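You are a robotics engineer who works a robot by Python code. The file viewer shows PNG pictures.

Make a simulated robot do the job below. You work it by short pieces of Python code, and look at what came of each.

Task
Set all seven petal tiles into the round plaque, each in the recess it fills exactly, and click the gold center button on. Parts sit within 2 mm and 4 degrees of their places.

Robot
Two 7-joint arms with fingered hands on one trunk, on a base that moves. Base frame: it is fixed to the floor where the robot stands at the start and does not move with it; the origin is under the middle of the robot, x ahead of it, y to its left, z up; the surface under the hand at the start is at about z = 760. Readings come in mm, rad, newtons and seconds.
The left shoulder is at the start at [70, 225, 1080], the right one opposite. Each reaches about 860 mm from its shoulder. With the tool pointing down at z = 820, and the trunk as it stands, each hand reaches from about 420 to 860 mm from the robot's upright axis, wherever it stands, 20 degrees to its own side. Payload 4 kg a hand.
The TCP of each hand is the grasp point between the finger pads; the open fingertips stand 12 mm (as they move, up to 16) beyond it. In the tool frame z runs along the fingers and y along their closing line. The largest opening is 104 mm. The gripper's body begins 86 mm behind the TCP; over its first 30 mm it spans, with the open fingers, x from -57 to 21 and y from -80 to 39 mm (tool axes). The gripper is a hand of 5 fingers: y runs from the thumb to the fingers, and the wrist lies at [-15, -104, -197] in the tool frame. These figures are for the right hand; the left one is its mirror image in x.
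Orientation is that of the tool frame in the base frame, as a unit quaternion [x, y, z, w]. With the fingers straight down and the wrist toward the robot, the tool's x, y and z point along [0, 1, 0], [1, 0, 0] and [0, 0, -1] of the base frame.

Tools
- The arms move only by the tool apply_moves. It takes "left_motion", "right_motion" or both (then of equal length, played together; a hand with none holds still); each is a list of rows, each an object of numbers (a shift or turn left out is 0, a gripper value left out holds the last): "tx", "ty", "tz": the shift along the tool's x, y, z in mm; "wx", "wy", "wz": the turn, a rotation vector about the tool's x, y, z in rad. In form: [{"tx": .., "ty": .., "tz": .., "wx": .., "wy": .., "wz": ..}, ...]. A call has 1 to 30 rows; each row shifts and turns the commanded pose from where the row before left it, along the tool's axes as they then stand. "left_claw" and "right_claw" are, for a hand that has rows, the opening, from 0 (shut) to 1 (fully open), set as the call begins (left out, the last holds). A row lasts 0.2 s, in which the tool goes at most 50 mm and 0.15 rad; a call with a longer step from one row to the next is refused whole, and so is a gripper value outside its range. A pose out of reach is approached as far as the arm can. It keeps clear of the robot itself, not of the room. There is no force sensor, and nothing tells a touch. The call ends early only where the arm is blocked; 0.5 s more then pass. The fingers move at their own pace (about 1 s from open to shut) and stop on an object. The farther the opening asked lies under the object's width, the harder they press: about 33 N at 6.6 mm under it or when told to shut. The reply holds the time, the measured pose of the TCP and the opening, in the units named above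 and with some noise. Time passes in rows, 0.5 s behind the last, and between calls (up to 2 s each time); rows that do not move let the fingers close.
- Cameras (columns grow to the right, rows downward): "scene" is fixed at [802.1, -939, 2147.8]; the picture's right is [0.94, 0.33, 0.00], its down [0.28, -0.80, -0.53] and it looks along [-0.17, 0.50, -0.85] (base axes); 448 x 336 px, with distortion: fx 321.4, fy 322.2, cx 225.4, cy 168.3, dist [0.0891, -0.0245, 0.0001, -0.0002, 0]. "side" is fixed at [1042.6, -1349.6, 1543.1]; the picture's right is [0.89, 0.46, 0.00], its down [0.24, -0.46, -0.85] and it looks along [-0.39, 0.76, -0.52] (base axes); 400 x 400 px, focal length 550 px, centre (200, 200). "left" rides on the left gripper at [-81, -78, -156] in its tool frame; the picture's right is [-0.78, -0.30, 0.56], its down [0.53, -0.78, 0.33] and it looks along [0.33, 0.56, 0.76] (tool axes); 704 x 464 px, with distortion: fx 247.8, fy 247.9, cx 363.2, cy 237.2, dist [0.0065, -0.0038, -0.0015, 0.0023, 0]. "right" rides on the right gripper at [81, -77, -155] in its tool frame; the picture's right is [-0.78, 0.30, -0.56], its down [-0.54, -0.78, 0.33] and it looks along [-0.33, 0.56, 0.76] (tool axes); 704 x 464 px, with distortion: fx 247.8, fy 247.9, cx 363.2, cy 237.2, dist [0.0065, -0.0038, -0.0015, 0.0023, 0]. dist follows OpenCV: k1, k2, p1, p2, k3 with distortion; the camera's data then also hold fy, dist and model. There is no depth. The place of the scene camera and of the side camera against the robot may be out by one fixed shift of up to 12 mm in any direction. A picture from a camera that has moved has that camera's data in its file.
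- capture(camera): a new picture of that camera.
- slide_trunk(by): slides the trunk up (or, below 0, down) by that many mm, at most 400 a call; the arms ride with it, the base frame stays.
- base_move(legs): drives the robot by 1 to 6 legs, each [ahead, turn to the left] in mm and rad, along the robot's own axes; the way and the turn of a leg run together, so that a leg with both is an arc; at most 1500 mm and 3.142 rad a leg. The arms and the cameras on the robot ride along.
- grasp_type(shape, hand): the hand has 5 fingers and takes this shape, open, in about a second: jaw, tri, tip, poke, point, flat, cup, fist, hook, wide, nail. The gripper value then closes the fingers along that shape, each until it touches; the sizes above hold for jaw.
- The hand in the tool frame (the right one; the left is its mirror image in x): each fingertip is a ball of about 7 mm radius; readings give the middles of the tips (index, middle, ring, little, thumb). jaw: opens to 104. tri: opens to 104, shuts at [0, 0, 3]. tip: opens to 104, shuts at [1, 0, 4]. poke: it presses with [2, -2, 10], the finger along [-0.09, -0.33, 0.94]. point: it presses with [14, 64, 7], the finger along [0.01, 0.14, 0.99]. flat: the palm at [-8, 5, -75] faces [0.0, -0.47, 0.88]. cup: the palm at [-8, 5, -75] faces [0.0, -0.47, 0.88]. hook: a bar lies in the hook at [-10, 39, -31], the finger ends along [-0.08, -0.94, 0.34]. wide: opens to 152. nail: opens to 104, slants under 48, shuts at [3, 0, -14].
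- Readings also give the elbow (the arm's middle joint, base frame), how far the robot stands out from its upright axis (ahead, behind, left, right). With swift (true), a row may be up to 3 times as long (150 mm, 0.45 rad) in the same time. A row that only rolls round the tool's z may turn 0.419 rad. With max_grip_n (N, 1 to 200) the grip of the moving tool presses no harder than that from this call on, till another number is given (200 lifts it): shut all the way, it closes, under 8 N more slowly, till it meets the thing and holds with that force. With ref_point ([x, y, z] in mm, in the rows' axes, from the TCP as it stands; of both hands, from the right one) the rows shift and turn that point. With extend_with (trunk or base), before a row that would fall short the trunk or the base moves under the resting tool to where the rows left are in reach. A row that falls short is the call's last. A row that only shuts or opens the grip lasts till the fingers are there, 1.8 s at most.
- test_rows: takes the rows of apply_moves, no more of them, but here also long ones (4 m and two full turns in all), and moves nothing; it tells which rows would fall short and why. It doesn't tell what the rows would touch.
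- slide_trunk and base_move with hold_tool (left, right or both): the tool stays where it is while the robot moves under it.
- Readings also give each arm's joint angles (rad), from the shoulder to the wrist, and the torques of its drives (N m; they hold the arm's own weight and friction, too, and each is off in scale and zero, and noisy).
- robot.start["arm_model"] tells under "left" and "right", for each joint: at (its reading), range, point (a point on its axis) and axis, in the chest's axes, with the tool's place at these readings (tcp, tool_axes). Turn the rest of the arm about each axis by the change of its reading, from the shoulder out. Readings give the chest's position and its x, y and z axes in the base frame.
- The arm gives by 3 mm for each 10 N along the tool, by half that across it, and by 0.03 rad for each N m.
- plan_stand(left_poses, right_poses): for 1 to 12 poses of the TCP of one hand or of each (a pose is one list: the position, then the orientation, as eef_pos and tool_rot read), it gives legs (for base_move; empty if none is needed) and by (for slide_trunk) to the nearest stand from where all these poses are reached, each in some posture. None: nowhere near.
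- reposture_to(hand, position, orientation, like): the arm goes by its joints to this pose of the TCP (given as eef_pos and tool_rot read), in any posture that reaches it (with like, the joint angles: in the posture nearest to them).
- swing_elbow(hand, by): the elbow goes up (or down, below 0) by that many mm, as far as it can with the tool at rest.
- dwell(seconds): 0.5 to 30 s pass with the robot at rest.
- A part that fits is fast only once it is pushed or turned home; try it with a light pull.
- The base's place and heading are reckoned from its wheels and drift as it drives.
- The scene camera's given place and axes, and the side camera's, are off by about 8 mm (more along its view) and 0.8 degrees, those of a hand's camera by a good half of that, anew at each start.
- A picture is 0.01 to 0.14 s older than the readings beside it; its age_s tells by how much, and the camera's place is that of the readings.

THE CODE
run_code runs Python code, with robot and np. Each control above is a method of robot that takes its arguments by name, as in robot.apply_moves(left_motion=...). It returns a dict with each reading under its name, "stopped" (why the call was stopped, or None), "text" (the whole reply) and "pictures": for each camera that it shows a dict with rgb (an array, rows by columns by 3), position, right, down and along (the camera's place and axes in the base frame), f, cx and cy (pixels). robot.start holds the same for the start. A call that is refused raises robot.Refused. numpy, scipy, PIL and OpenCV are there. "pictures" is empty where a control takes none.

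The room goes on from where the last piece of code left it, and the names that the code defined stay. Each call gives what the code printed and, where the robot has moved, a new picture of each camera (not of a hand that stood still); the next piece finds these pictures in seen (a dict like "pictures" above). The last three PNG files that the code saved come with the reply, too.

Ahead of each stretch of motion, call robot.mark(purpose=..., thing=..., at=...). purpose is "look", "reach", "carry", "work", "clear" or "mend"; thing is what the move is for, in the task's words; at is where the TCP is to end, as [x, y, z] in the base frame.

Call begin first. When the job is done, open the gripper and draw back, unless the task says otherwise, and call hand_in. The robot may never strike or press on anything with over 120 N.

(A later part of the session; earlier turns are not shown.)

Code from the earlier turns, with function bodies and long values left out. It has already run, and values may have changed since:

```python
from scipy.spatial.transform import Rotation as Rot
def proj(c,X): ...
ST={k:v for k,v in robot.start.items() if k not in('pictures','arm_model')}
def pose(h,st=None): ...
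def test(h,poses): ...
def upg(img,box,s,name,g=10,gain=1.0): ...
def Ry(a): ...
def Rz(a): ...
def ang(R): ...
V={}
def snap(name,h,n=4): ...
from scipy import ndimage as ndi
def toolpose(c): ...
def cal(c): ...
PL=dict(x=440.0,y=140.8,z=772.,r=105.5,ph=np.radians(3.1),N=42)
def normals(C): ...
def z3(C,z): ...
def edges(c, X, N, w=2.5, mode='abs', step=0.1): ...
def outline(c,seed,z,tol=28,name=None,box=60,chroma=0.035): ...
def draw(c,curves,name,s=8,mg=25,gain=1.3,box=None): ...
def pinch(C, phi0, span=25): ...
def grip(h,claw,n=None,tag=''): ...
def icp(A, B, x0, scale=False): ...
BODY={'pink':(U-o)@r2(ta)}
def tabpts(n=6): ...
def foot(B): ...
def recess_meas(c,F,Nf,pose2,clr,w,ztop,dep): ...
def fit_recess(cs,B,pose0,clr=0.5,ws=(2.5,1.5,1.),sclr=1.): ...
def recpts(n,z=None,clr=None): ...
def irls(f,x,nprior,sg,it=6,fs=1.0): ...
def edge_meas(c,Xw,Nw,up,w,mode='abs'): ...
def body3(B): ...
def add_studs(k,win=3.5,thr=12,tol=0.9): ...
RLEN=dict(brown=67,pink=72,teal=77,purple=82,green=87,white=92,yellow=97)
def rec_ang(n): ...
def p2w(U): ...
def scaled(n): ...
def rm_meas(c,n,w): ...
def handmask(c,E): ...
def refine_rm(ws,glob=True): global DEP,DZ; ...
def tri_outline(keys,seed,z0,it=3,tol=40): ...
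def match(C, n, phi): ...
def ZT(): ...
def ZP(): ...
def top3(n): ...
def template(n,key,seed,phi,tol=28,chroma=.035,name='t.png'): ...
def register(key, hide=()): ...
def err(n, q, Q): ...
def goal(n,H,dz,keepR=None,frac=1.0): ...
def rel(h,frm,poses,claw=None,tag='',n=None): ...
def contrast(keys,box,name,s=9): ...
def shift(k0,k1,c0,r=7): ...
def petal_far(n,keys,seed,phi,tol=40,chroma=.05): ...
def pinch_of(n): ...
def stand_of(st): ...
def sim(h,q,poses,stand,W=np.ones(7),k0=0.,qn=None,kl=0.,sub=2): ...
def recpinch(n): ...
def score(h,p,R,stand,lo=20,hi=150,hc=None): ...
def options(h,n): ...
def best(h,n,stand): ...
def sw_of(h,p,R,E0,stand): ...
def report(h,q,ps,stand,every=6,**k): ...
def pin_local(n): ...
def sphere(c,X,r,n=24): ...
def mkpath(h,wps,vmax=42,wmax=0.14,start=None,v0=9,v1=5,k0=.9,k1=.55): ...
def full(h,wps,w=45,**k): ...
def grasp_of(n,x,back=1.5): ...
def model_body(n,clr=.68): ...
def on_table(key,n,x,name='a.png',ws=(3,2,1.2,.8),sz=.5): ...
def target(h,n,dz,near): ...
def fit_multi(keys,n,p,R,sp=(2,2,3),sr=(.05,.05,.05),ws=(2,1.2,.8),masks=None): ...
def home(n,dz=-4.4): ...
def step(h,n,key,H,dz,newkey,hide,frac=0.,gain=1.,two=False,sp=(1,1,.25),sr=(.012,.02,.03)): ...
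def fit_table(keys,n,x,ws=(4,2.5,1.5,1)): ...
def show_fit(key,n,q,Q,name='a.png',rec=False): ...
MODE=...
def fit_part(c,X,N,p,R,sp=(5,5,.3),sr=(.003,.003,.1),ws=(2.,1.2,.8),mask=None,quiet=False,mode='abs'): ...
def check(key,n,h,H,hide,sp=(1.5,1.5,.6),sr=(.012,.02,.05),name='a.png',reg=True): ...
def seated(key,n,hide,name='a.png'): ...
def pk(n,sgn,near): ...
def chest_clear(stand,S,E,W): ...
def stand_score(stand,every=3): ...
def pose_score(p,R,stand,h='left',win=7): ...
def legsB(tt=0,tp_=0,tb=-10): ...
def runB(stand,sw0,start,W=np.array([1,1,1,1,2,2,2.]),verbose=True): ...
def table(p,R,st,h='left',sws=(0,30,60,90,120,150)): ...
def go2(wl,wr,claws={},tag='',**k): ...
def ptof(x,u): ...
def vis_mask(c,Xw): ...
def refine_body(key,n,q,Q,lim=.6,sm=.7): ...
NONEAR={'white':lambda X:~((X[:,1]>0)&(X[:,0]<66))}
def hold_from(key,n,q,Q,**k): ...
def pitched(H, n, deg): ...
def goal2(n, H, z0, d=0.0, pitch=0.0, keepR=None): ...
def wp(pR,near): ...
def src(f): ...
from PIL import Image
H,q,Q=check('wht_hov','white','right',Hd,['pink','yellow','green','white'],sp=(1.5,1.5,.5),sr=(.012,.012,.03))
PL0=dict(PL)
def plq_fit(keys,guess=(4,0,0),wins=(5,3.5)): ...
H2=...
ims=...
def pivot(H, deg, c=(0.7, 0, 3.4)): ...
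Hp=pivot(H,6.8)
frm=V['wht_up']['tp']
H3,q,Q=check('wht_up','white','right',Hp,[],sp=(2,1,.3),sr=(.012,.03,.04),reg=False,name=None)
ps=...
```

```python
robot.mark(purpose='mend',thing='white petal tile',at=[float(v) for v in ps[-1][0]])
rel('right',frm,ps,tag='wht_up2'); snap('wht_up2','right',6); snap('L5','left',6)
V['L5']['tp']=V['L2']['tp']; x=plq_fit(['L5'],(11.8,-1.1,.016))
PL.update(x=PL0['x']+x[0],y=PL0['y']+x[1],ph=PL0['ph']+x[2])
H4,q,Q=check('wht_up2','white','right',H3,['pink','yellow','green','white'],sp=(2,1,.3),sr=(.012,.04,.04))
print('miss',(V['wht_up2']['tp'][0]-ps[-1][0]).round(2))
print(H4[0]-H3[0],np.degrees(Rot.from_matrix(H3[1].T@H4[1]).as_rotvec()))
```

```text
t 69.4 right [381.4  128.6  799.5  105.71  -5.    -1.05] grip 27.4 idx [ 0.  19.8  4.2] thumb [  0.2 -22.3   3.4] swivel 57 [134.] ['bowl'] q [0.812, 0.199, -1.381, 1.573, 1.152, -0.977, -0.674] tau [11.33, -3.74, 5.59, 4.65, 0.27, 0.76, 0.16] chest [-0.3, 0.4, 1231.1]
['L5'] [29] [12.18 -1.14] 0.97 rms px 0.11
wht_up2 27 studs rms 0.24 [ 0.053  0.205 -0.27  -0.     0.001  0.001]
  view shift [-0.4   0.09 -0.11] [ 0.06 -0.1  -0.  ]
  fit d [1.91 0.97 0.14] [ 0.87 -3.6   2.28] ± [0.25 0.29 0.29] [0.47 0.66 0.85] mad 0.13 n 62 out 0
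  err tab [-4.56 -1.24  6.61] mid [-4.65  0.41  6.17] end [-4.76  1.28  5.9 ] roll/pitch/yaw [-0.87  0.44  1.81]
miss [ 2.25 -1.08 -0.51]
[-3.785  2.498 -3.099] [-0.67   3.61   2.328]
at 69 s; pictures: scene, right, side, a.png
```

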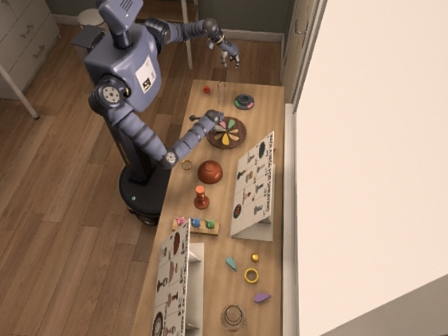

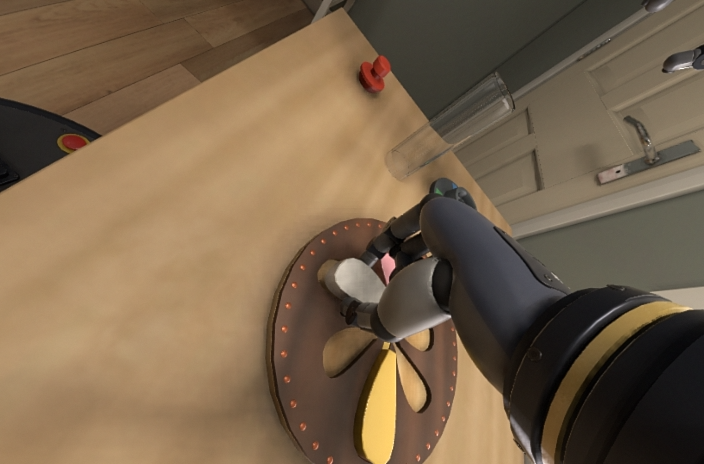

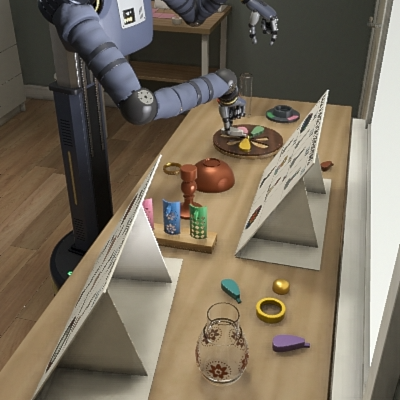

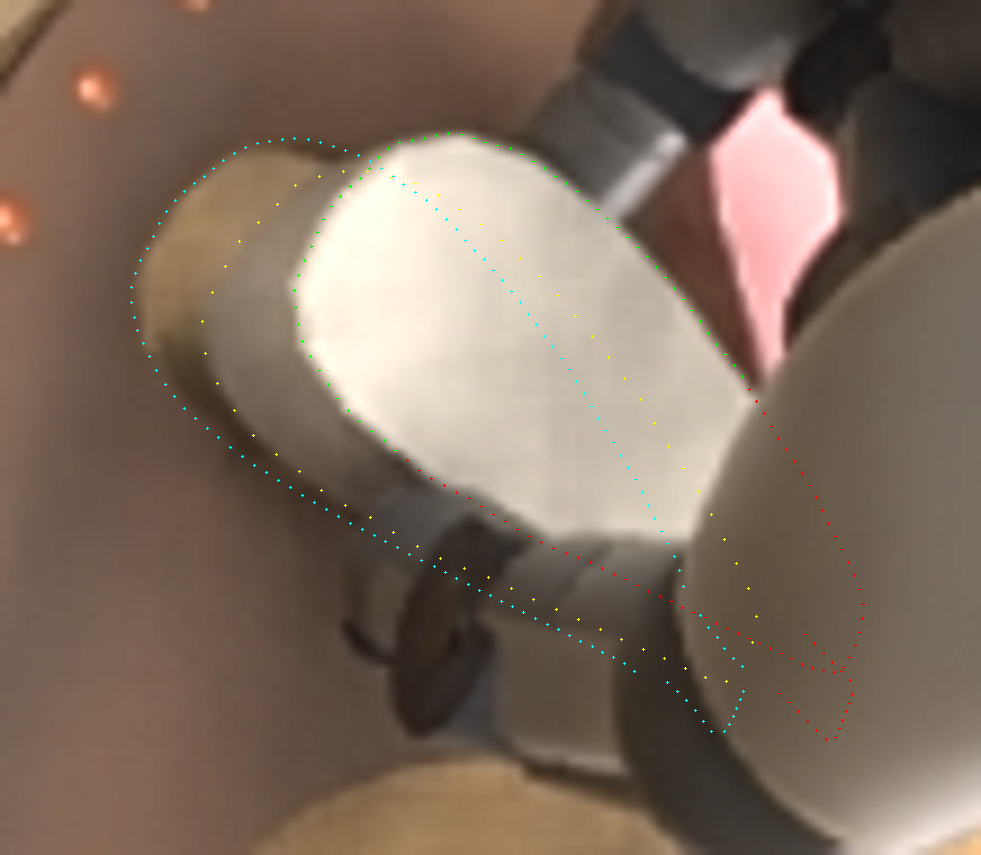

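```python
def fit2(key,n,H,sp=(2,1,.3),sr=(.012,.04,.04),bm=(-1,0,1.2),ws=(2,1.2,.8,.8),wb=1.,name='a.png'):
    c=cal(V[key]); tp,tR=V[key].get('tp') or toolpose(V[key]); p,R=tp+tR@H[0],tR@H[1]; X,N=top3(n); m=vis_mask(c,p+X@R.T)
    if n in NONEAR: m=m*NONEAR[n](X)
    Xb=z3(BODY[n],0); Nb=z3(normals(BODY[n]),0); vd=c['position']-(p+Xb@R.T); vd/=np.linalg.norm(vd,axis=1,keepdims=True)
    mb=ndi.minimum_filter1d(vis_mask(c,p+Xb@R.T),3,mode='wrap')*(((Nb@R.T)*vd).sum(1)>.12)*wb
    ctr=np.array([RLEN[n]*.74,2,11.]); pc=p+R@ctr; sg=np.r_[sp,sr]; x=np.zeros(6)
    def P(x): Q=Rot.from_rotvec(x[3:]).as_matrix()@R; return pc+x[:3]-Q@ctr,Q
    for w in ws:
        q,Q=P(x); E,nn,wt=edge_meas(c,q+X@Q.T,N@Q.T,Q[:,2],w,MODE[n]); wt=wt*m
        Eb,nb,wtb=edge_meas(c,q+Xb@Q.T,Nb@Q.T,Q[:,2],w,bm); wtb=np.clip(wtb*2.5,0,1)*mb
        def f(x): q,Q=P(x); return np.r_[((proj(c,q+X@Q.T)-E)*nn).sum(1)*wt/.3,((proj(c,q+Xb@Q.T)-Eb)*nb).sum(1)*wtb/.4,x/sg]
        x,rr,sd_=irls(f,x,6,sg)
    q,Q=P(x); rb=rr[len(X):-6][wtb>.3]*.4
    print(key,'d',x[:3].round(2),np.degrees(x[3:]).round(2),'±',sd_[:3].round(2),np.degrees(sd_[3:]).round(2),'top rms %.2f'%(np.sqrt(np.mean(rr[:len(X)][wt>.3]**2))*.3),'bottom n',len(rb),'mean %.2f sd %.2f'%(rb.mean(),rb.std()) if len(rb) else '')
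    if name: draw(c,[((q+X@Q.T)[m>0],(0,255,0)),((q+Xb@Q.T)[mb>0],(255,0,0))],name,s=14,mg=8)
    return (tR.T@(q-tp),tR.T@Q),q,Q
print(MODE['white'])
def dH(Ha,Hb,n='white'):
    c=np.array([RLEN[n]*.74,2,11.]); print('   vs ref: pinch',(Ha[1].T@(Hb[0]+Hb[1]@c-Ha[0]-Ha[1]@c)).round(2),'rpy',np.degrees(Rot.from_matrix(Ha[1].T@Hb[1]).as_rotvec()).round(2))
for bm in ((-1,0,1.2),(.3,.3,.5)):
    Hh,q,Q=fit2('wht_hov','white',H,bm=bm,name='b.png'); dH(H,Hh)
    H5,q,Q=fit2('wht_up2','white',H4,bm=bm); dH(H,H5); err('white',q,Q)
H5,q,Q=fit2('wht_up2','white',H4,wb=0,name=None); dH(H,H5); err('white',q,Q)
```

```text
[0.1 0.4 0.9]
wht_hov d [-0.08  0.   -0.02] [-0.19  0.32  0.45] ± [0.11 0.19 0.28] [0.37 0.49 0.61] top rms 0.16 bottom n 23 mean -0.00 sd 0.17
   vs ref: pinch [ 0.08 -0.01 -0.03] rpy [ 0.21 -0.32  0.44]
wht_up2 d [ 0.26 -0.04  0.08] [ 0.55 -0.83 -1.03] ± [0.11 0.21 0.28] [0.35 0.39 0.51] top rms 0.14 bottom n 26 mean -0.02 sd 0.16
   vs ref: pinch [-0.54 -0.49 -0.99] rpy [ 0.38 -2.26  0.28]
  err tab [-5.03 -0.28  7.55] mid [-5.07  0.42  6.31] end [-5.13  0.79  5.6 ] roll/pitch/yaw [-1.38  1.3   0.79]
wht_hov d [-0.08  0.01 -0.03] [-0.18  0.35  0.45] ± [0.09 0.19 0.28] [0.34 0.42 0.52] top rms 0.16 bottom n 25 mean -0.05 sd 0.23
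   vs ref: pinch [ 0.08 -0.01 -0.03] rpy [ 0.2  -0.35  0.45]
wht_up2 d [ 0.18 -0.02  0.05] [ 0.47 -0.52 -0.69] ± [0.13 0.21 0.28] [0.35 0.5  0.56] top rms 0.14 bottom n 19 mean -0.01 sd 0.25
   vs ref: pinch [-0.45 -0.51 -1.01] rpy [ 0.43 -2.57  0.61]
  err tab [-4.88 -0.62  7.22] mid [-4.93  0.39  6.26] end [-5.    0.93  5.71] roll/pitch/yaw [-1.32  0.99  1.12]
wht_up2 d [ 0.17 -0.01  0.04] [ 0.53 -0.46 -0.71] ± [0.18 0.22 0.29] [0.44 0.56 0.75] top rms 0.14 bottom n 0 
   vs ref: pinch [-0.45 -0.52 -1.03] rpy [ 0.37 -2.63  0.59]
  err tab [-4.86 -0.62  7.15] mid [-4.91  0.37  6.24] end [-4.98  0.9   5.71] roll/pitch/yaw [-1.38  0.93  1.1 ]
at 69 s; pictures: b.png, a.png
```

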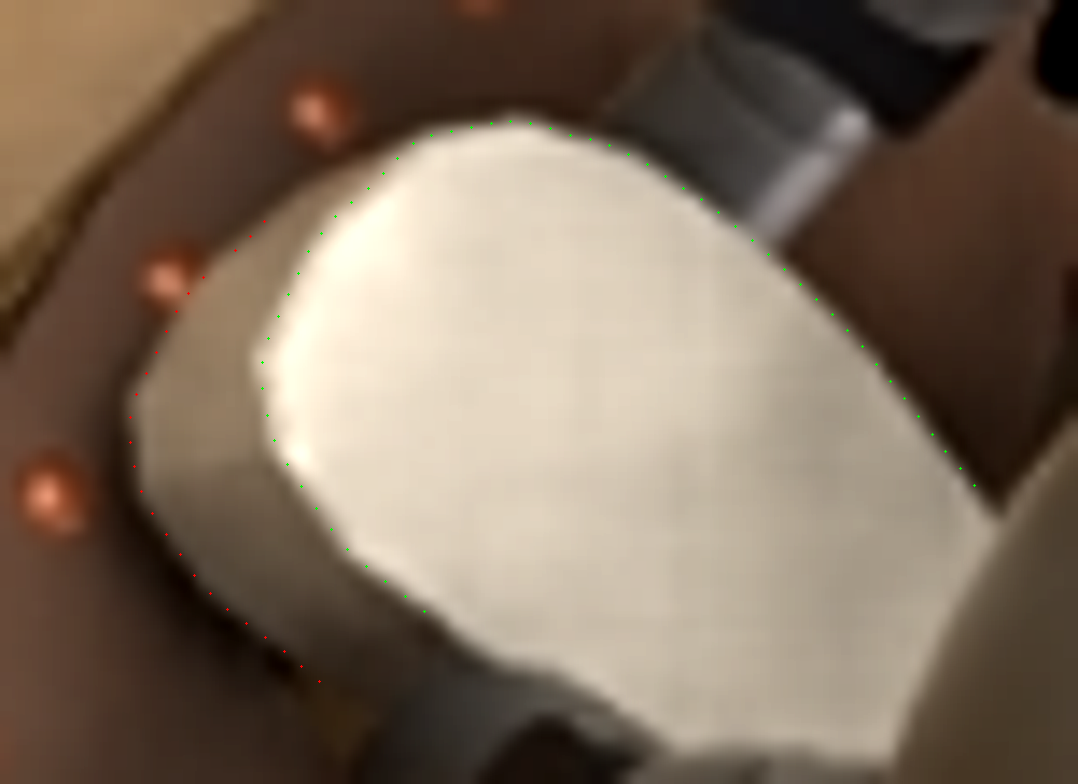

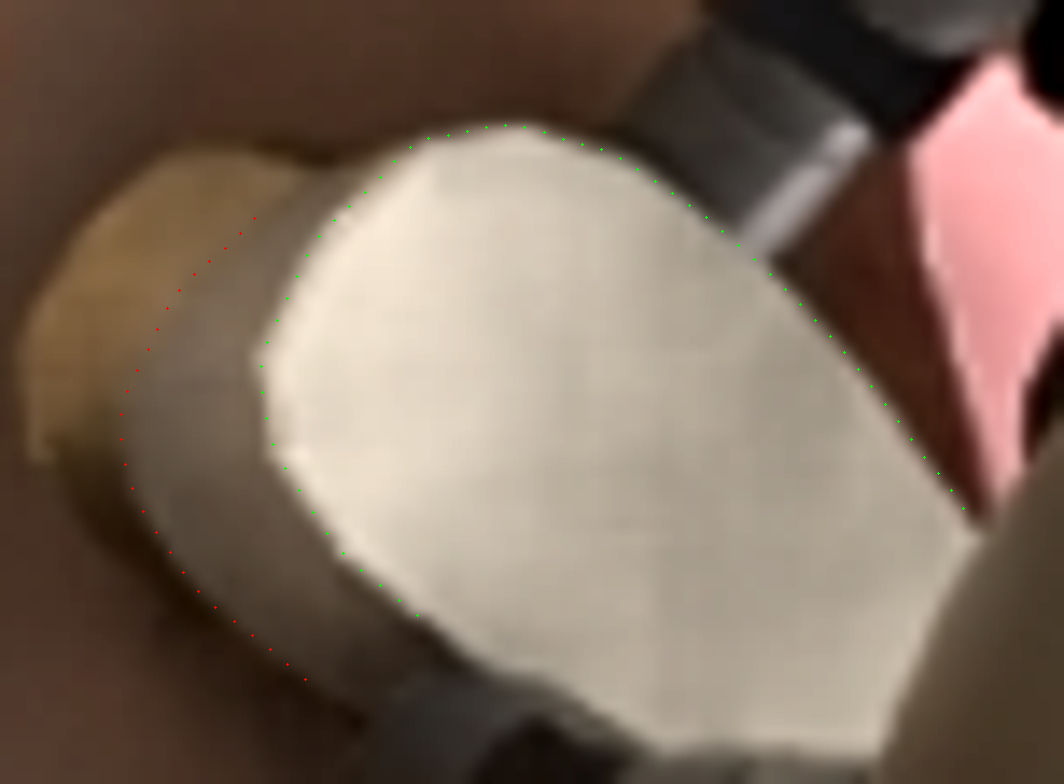

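```python
Hp=pivot(H,2.1); Hp=(Hp[0]+(-.3,0,.3),Hp[1])
H6,q,Q=fit2('wht_up2','white',Hp,sp=(1,1,.15),sr=(.008,.02,.006),name=None); dH(H,H6); err('white',q,Q)
frm=V['wht_up2']['tp']
ps=[goal2('white',H6,z0,d,pt) for z0,d,pt in ((5.5,-1.5,1.),(3.6,0,.9),(2.0,0,.9))]
print([ ((p-frm[0]).round(2),np.round(ang(R),1)) for p,R in ps])
robot.mark(purpose='carry',thing='white petal tile',at=[float(v) for v in ps[-1][0]])
rel('right',frm,ps,tag='wht_low'); snap('wht_low','right',6)
register('wht_low',['pink','yellow','green','white'])
H7,q,Q=fit2('wht_low','white',H6,sp=(1,1,.15),sr=(.008,.02,.006)); dH(H,H7); err('white',q,Q)
print('miss',(V['wht_low']['tp'][0]-ps[-1][0]).round(2)); show_fit('wht_low','white',q,Q,'b.png',rec=True)
```

```text
wht_up2 d [ 0.13 -0.01 -0.  ] [ 0.08  0.1  -0.1 ] ± [0.08 0.12 0.14] [0.29 0.33 0.28] top rms 0.14 bottom n 26 mean -0.03 sd 0.15
   vs ref: pinch [-0.41 -0.06 -0.33] rpy [ 0.41 -2.13 -0.09]
  err tab [-4.9   0.55  8.3 ] mid [-4.93  0.9   6.95] end [-4.96  1.09  6.19] roll/pitch/yaw [-1.36  1.42  0.41]
[(array([-3.35,  1.21, -1.35]), array([105.2,  -4.4,   0. ])), (array([-4.83,  1.17, -3.25]), array([105.2,  -4.3,  -0. ])), (array([-4.83,  1.17, -4.85]), array([105.2,  -4.3,  -0. ]))]
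t 70.5 right [374.5  128.3  794.6  105.77  -4.57   0.4 ] grip 27.4 idx [ 0.  19.8  4.2] thumb [  0.2 -22.3   3.4] swivel 58 [134.] ['bowl'] q [0.812, 0.188, -1.396, 1.574, 1.124, -0.993, -0.642] tau [11.5, -3.75, 5.5, 4.5, 0.34, 0.8, 0.09] chest [-0.3, 0.6, 1231.1]
wht_low 23 studs rms 0.17 [ 0.438  0.263 -0.096  0.003  0.001 -0.   ]
  view shift [0.2  0.5  0.51] [ 0.12 -0.14 -0.09]
wht_low d [-0.03  0.01 -0.01] [ 0.22  0.29 -0.11] ± [0.09 0.11 0.14] [0.29 0.36 0.28] top rms 0.12 bottom n 26 mean -0.03 sd 0.15
   vs ref: pinch [-0.38 -0.07 -0.35] rpy [ 0.19 -2.41 -0.21]
  err tab [0.91 0.6  3.7 ] mid [0.89 0.89 2.7 ] end [0.87 1.05 2.17] roll/pitch/yaw [0.   1.09 0.32]
miss [-0.91 -0.94  0.63]
at 70 s; pictures: scene, right, side, a.png, b.png
```

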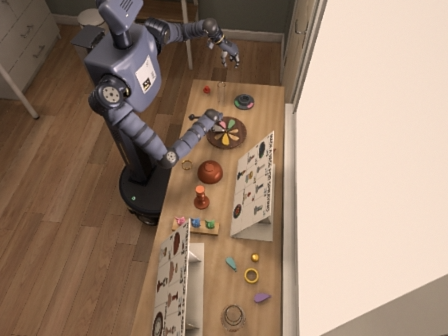

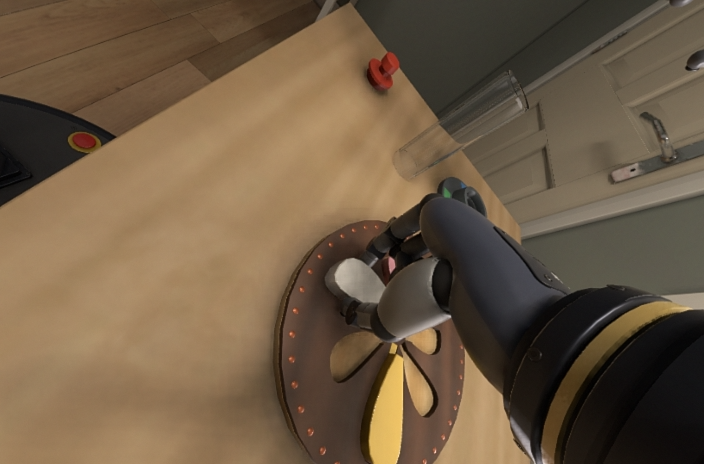

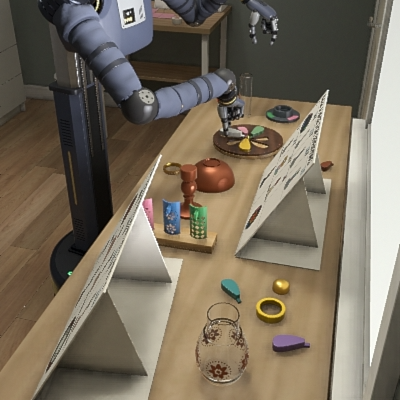

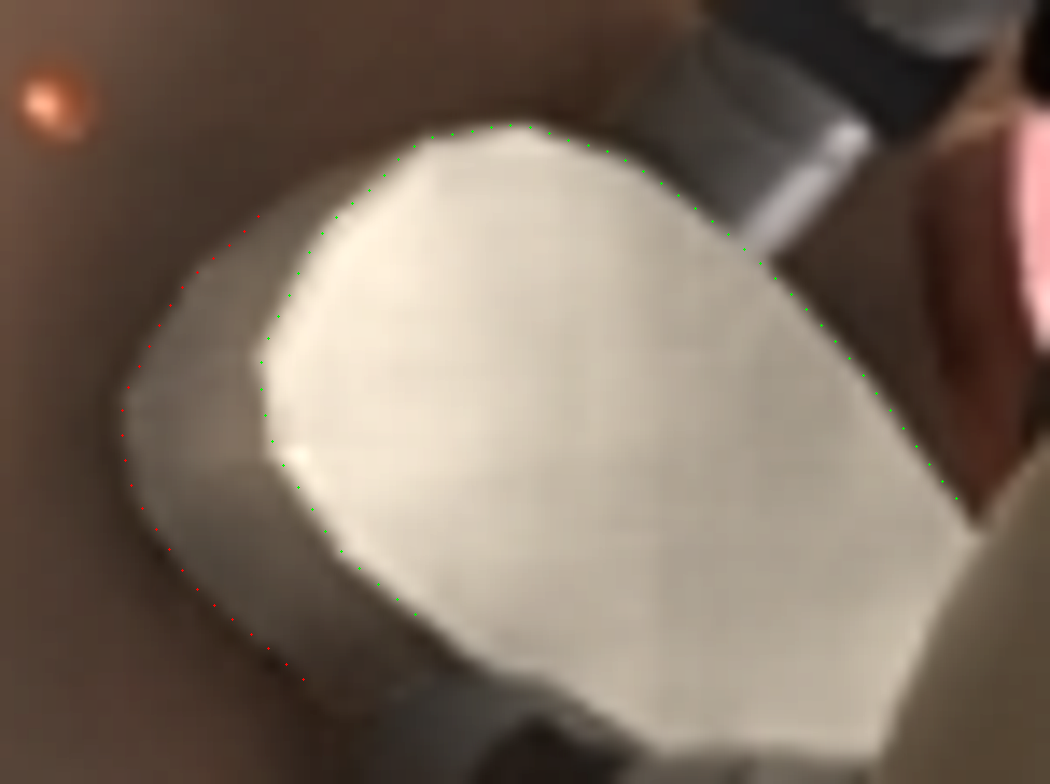

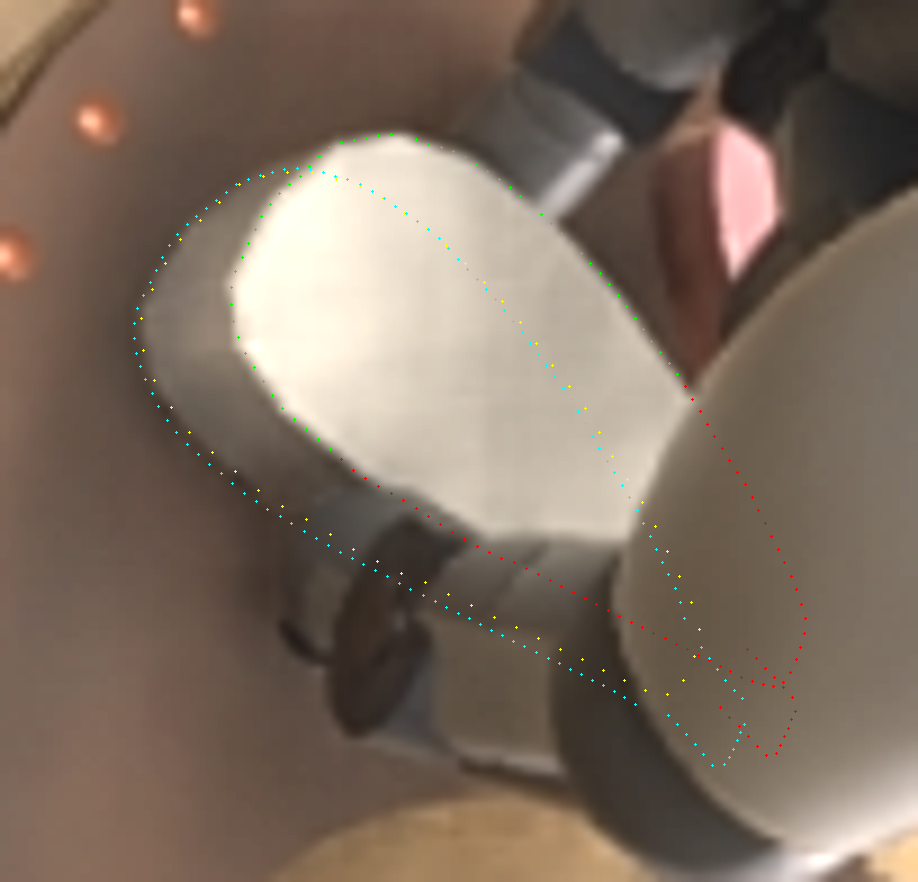

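```python
HID=['pink','yellow','green','white']
def step2(h,n,key,H,z0,newkey,pitch=None,gain=1.,off=(0,0),hide=None,two=False,sp=(1,1,.15),sr=(.008,.02,.006),bm=(-1,0,1.2),wb=1.):
    frm=V[key]['tp']; p,R=goal2(n,H,z0,0,pitch if pitch is not None else 0.,None if pitch is not None else frm[1])
    if pitch is None:
        A=Rz(PL['ph']+rec_ang(n)); m=np.array([RLEN[n]*.74,2,0]); p=np.array([PL['x'],PL['y'],ZP()+z0])+A@m-R@(H[0]+H[1]@m)
    p[:2]=frm[0][:2]+gain*(p[:2]-frm[0][:2])+off; print('move',(p-frm[0]).round(2),np.round(np.subtract(ang(R),ang(frm[1])),2))
    ps=[(p,R)] if not two else [(np.r_[p[:2],frm[0][2]-.25*(frm[0][2]-p[2])],R),(p+(0,0,.35*(frm[0][2]-p[2])),R),(p,R)]
    rel(h,frm,ps,tag=newkey); snap(newkey,h,6); register(newkey,hide or HID)
    H2,q,Q=fit2(newkey,n,H,sp=sp,sr=sr,bm=bm,wb=wb,name=None); err(n,q,Q); print('  miss',(V[newkey]['tp'][0]-p).round(2)); show_fit(newkey,n,q,Q,'a.png',rec=True); return H2
H8=step2('right','white','wht_low',H7,1.5,'wht_low2')
```

```text
move [ 0.87  0.94 -1.13] [-0.32 -0.    0.  ]
t 71.0 right [375.9  131.1  793.2  105.2   -4.46   0.36] grip 27.4 idx [ 0.  19.8  4.2] thumb [  0.2 -22.3   3.4] swivel 58 [133.] ['bowl'] q [0.808, 0.183, -1.396, 1.567, 1.119, -0.99, -0.635] tau [12.2, -3.0, 5.9, 4.97, 0.41, 0.63, 0.09] chest [-0.3, 0.6, 1231.1]
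wht_low2 23 studs rms 0.18 [-0.083 -0.532 -0.47   0.003 -0.     0.   ]
  view shift [-0.17 -0.2   0.24] [ 0.14 -0.17 -0.07]
wht_low2 d [ 0.07  0.05 -0.03] [ 0.15 -0.12 -0.18] ± [0.09 0.11 0.14] [0.29 0.36 0.28] top rms 0.13 bottom n 26 mean -0.08 sd 0.18
  err tab [ 0.09 -0.39  2.17] mid [ 0.09 -0.73  1.13] end [ 0.11 -0.91  0.58] roll/pitch/yaw [-0.15  1.13 -0.38]
  miss [-0.18  0.68 -0.4 ]
at 71 s; pictures: scene, side, a.png
```

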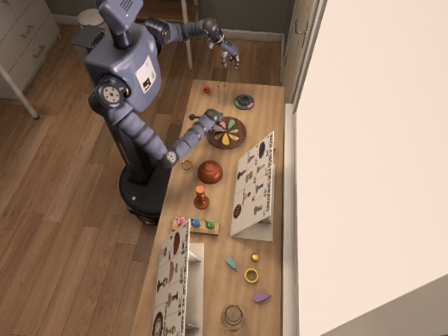

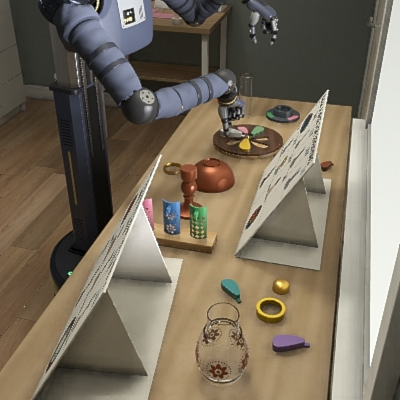

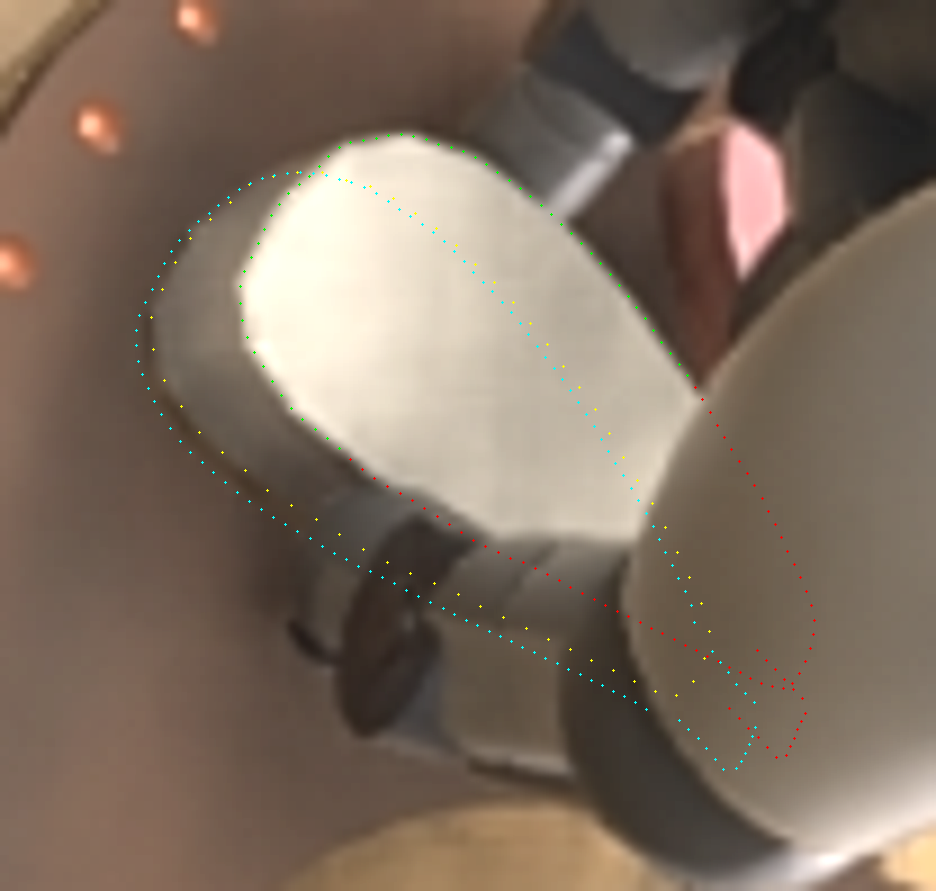

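```python
frm=V['wht_low2']['tp']; A=Rz(PL['ph']+rec_ang('white'))
R1=Rz(np.radians(.3))@frm[1]; d=A@np.array([-.05,.72,0])
ps=[(frm[0]+d,R1),(frm[0]+d+(0,0,-1.2),R1),(frm[0]+d+(0,0,-2.7),R1)]
rel('right',frm,ps,tag='wht_in'); snap('wht_in','right',6); register('wht_in',HID)
H9,q,Q=fit2('wht_in','white',H8,sp=(1,1,.3),sr=(.012,.03,.012),wb=0,name=None); dH(H8,H9); err('white',q,Q); print('  miss',(V['wht_in']['tp'][0]-ps[-1][0]).round(2)); show_fit('wht_in','white',q,Q,'a.png',rec=True)
ims=[upg(V[k]['rgb'],(312,245,392,325),10,None,g=0,gain=2.2) for k in ('wht_low2','wht_in')]
Image.fromarray(np.hstack(ims)).save('b.png')
```

```text
t 72.1 right [376.8  130.8  792.1  105.2   -4.46   0.36] grip 27.3 idx [ 0.  19.8  4.2] thumb [ -1.  -21.7   3.1] swivel 57 [132.] ['bowl'] q [0.806, 0.183, -1.396, 1.564, 1.117, -0.986, -0.639] tau [11.83, -3.83, 5.72, 4.38, 0.39, 0.7, 0.11] chest [-0.3, 0.6, 1231.1]
wht_in 22 studs rms 0.16 [-0.643 -0.702 -0.718  0.003  0.002  0.002]
  view shift [-1.18 -0.26 -0.24] [ 0.14 -0.14 -0.03]
wht_in d [0.66 0.31 0.07] [ 0.12 -0.31  0.6 ] ± [0.15 0.21 0.29] [0.39 0.5  0.51] top rms 0.13 bottom n 0 
   vs ref: pinch [-0.67 -0.29  0.06] rpy [-0.12  0.31  0.6 ]
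  err tab [-0.62 -0.78  0.49] mid [-0.64 -0.6  -0.94] end [-0.67 -0.5  -1.7 ] roll/pitch/yaw [-0.22  1.56  0.21]
  miss [-0.08  0.24  0.52]
at 72 s; pictures: scene, side, a.png, b.png
```

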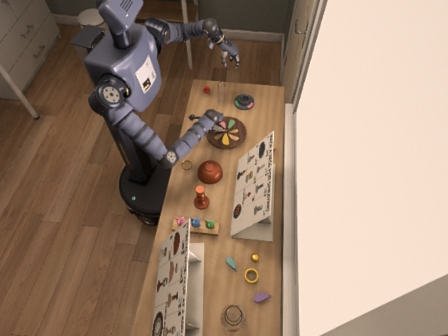

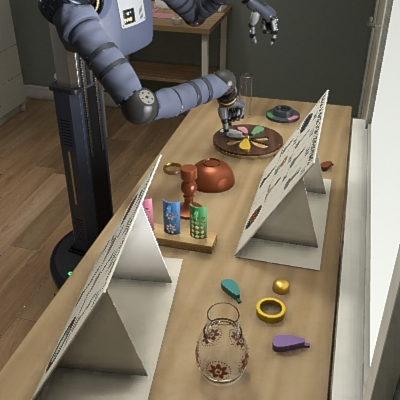

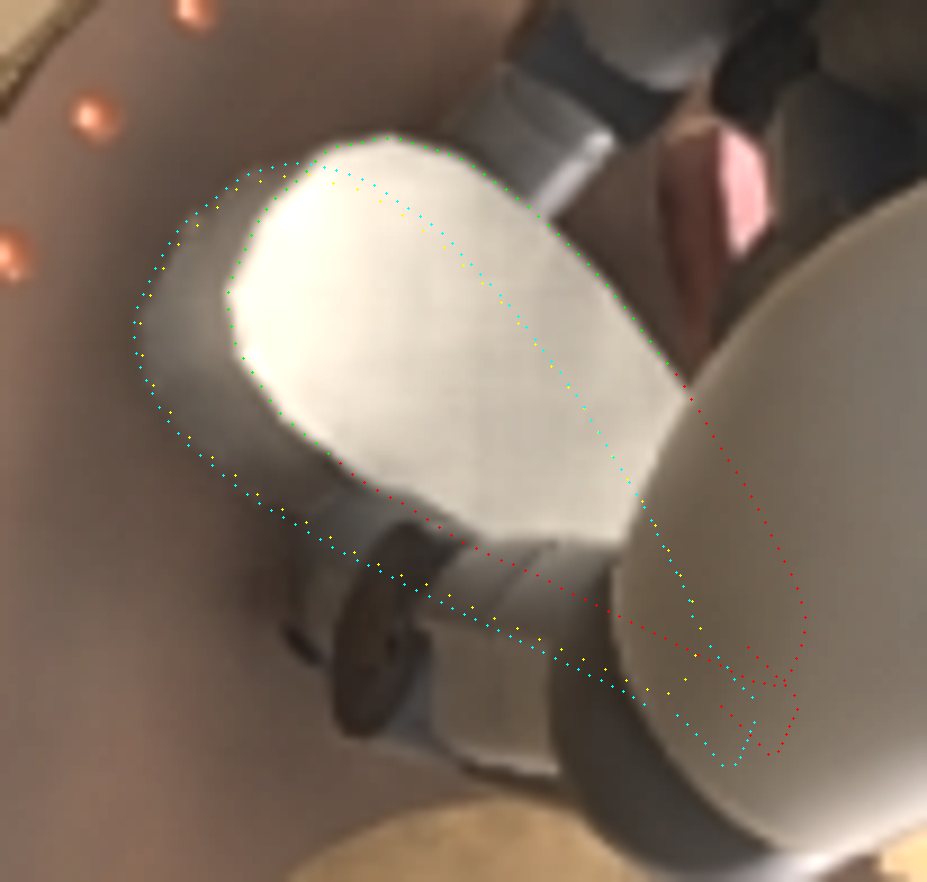

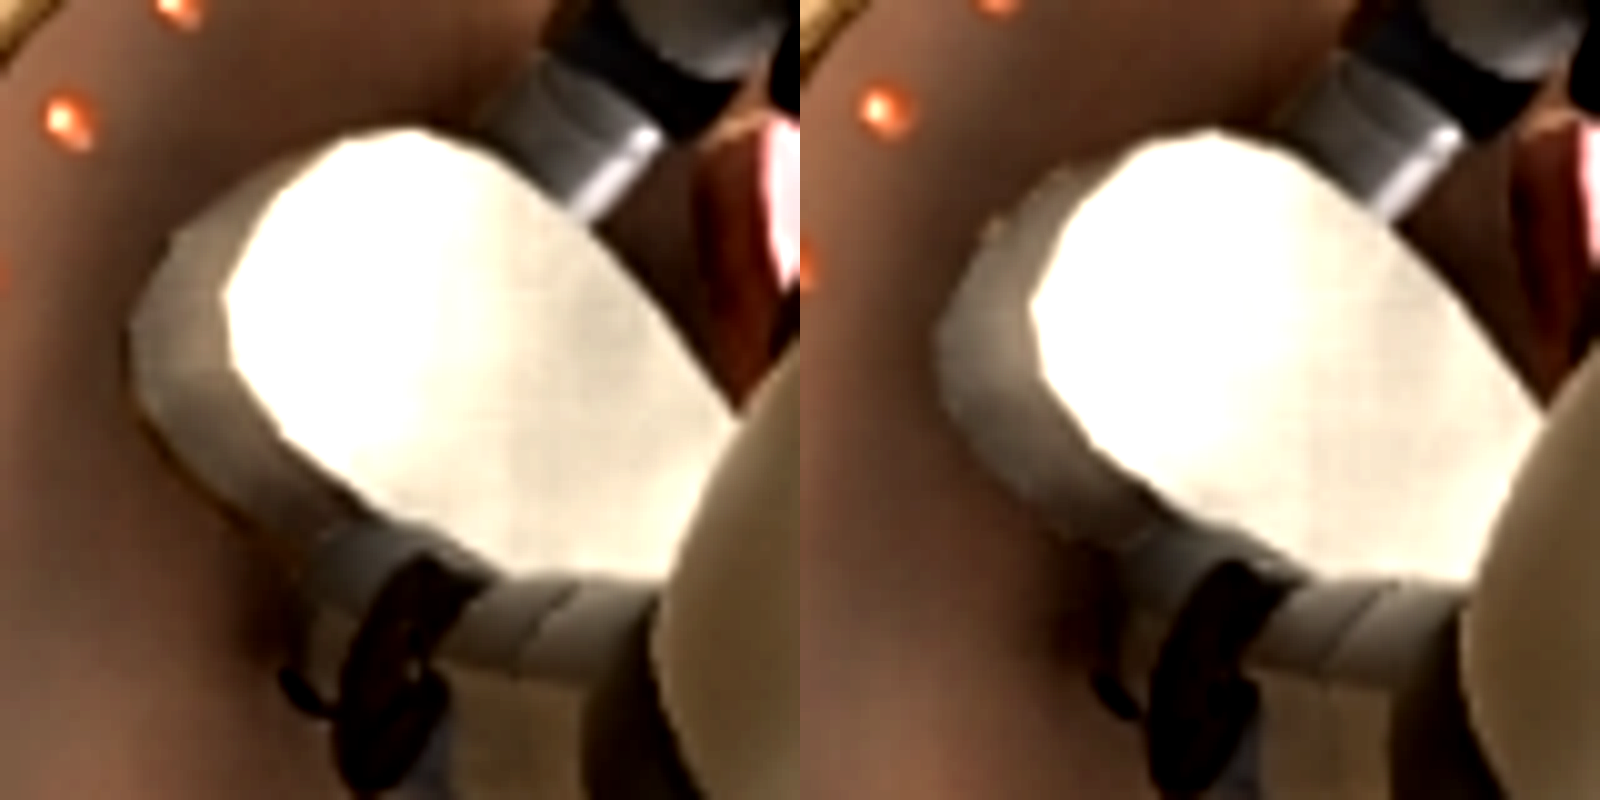

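```python
robot.mark(purpose='clear',thing='white petal tile',at=[float(v) for v in pose('right')[0]])
grip('right',0.40,tag='wht_rel'); snap('wht_rel','right',6); snap('L6','left',6)
V['L6']['tp']=V['L2']['tp']; x=plq_fit(['L6'],(12.2,-1.1,.017))
PL.update(x=PL0['x']+x[0],y=PL0['y']+x[1],ph=PL0['ph']+x[2])
register('wht_rel',HID); tp,tR=V['wht_rel']['tp']; p,A=home('white')
Hs,q,Q=fit2('wht_rel','white',(tR.T@(p-tp),tR.T@A),sp=(.5,.5,3),sr=(.06,.05,.015),wb=0,ws=(2.5,1.5,1,.8),name=None); err('white',q,Q); show_fit('wht_rel','white',q,Q,'a.png',rec=True)
ims=[upg(V[k]['rgb'],(312,245,402,335),9,None,g=0,gain=1.8) for k in ('wht_in','wht_rel')]
Image.fromarray(np.hstack(ims)).save('b.png')
```

```text
t 73.6 right [376.7  129.8  792.   105.2   -4.46   0.36] grip 41.5 idx [-0.3 27.8  4.7] thumb [  0.2 -28.6   3.2] swivel 57 [131.] ['bowl'] q [0.806, 0.183, -1.396, 1.564, 1.119, -0.986, -0.641] tau [11.49, -3.43, 5.49, 4.57, 0.28, 0.65, 0.15] chest [-0.4, 0.5, 1231.1]
['L6'] [29] [12.23 -1.2 ] 0.95 rms px 0.11
wht_rel 23 studs rms 0.22 [-0.346 -0.321 -1.044  0.002  0.001 -0.001]
  view shift [-0.51 -0.29 -0.5 ] [ 0.13 -0.14 -0.15]
wht_rel d [ 0.44  0.04 -0.72] [ 0.66 -0.4  -0.36] ± [0.22 0.42 0.61] [0.52 0.52 0.61] top rms 0.12 bottom n 0 
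  err tab [-0.53  0.2  -4.68] mid [-0.52 -0.12 -5.09] end [-0.5  -0.3  -5.32] roll/pitch/yaw [-0.65  0.42 -0.36]
at 74 s; pictures: scene, right, side, a.png, b.png
```

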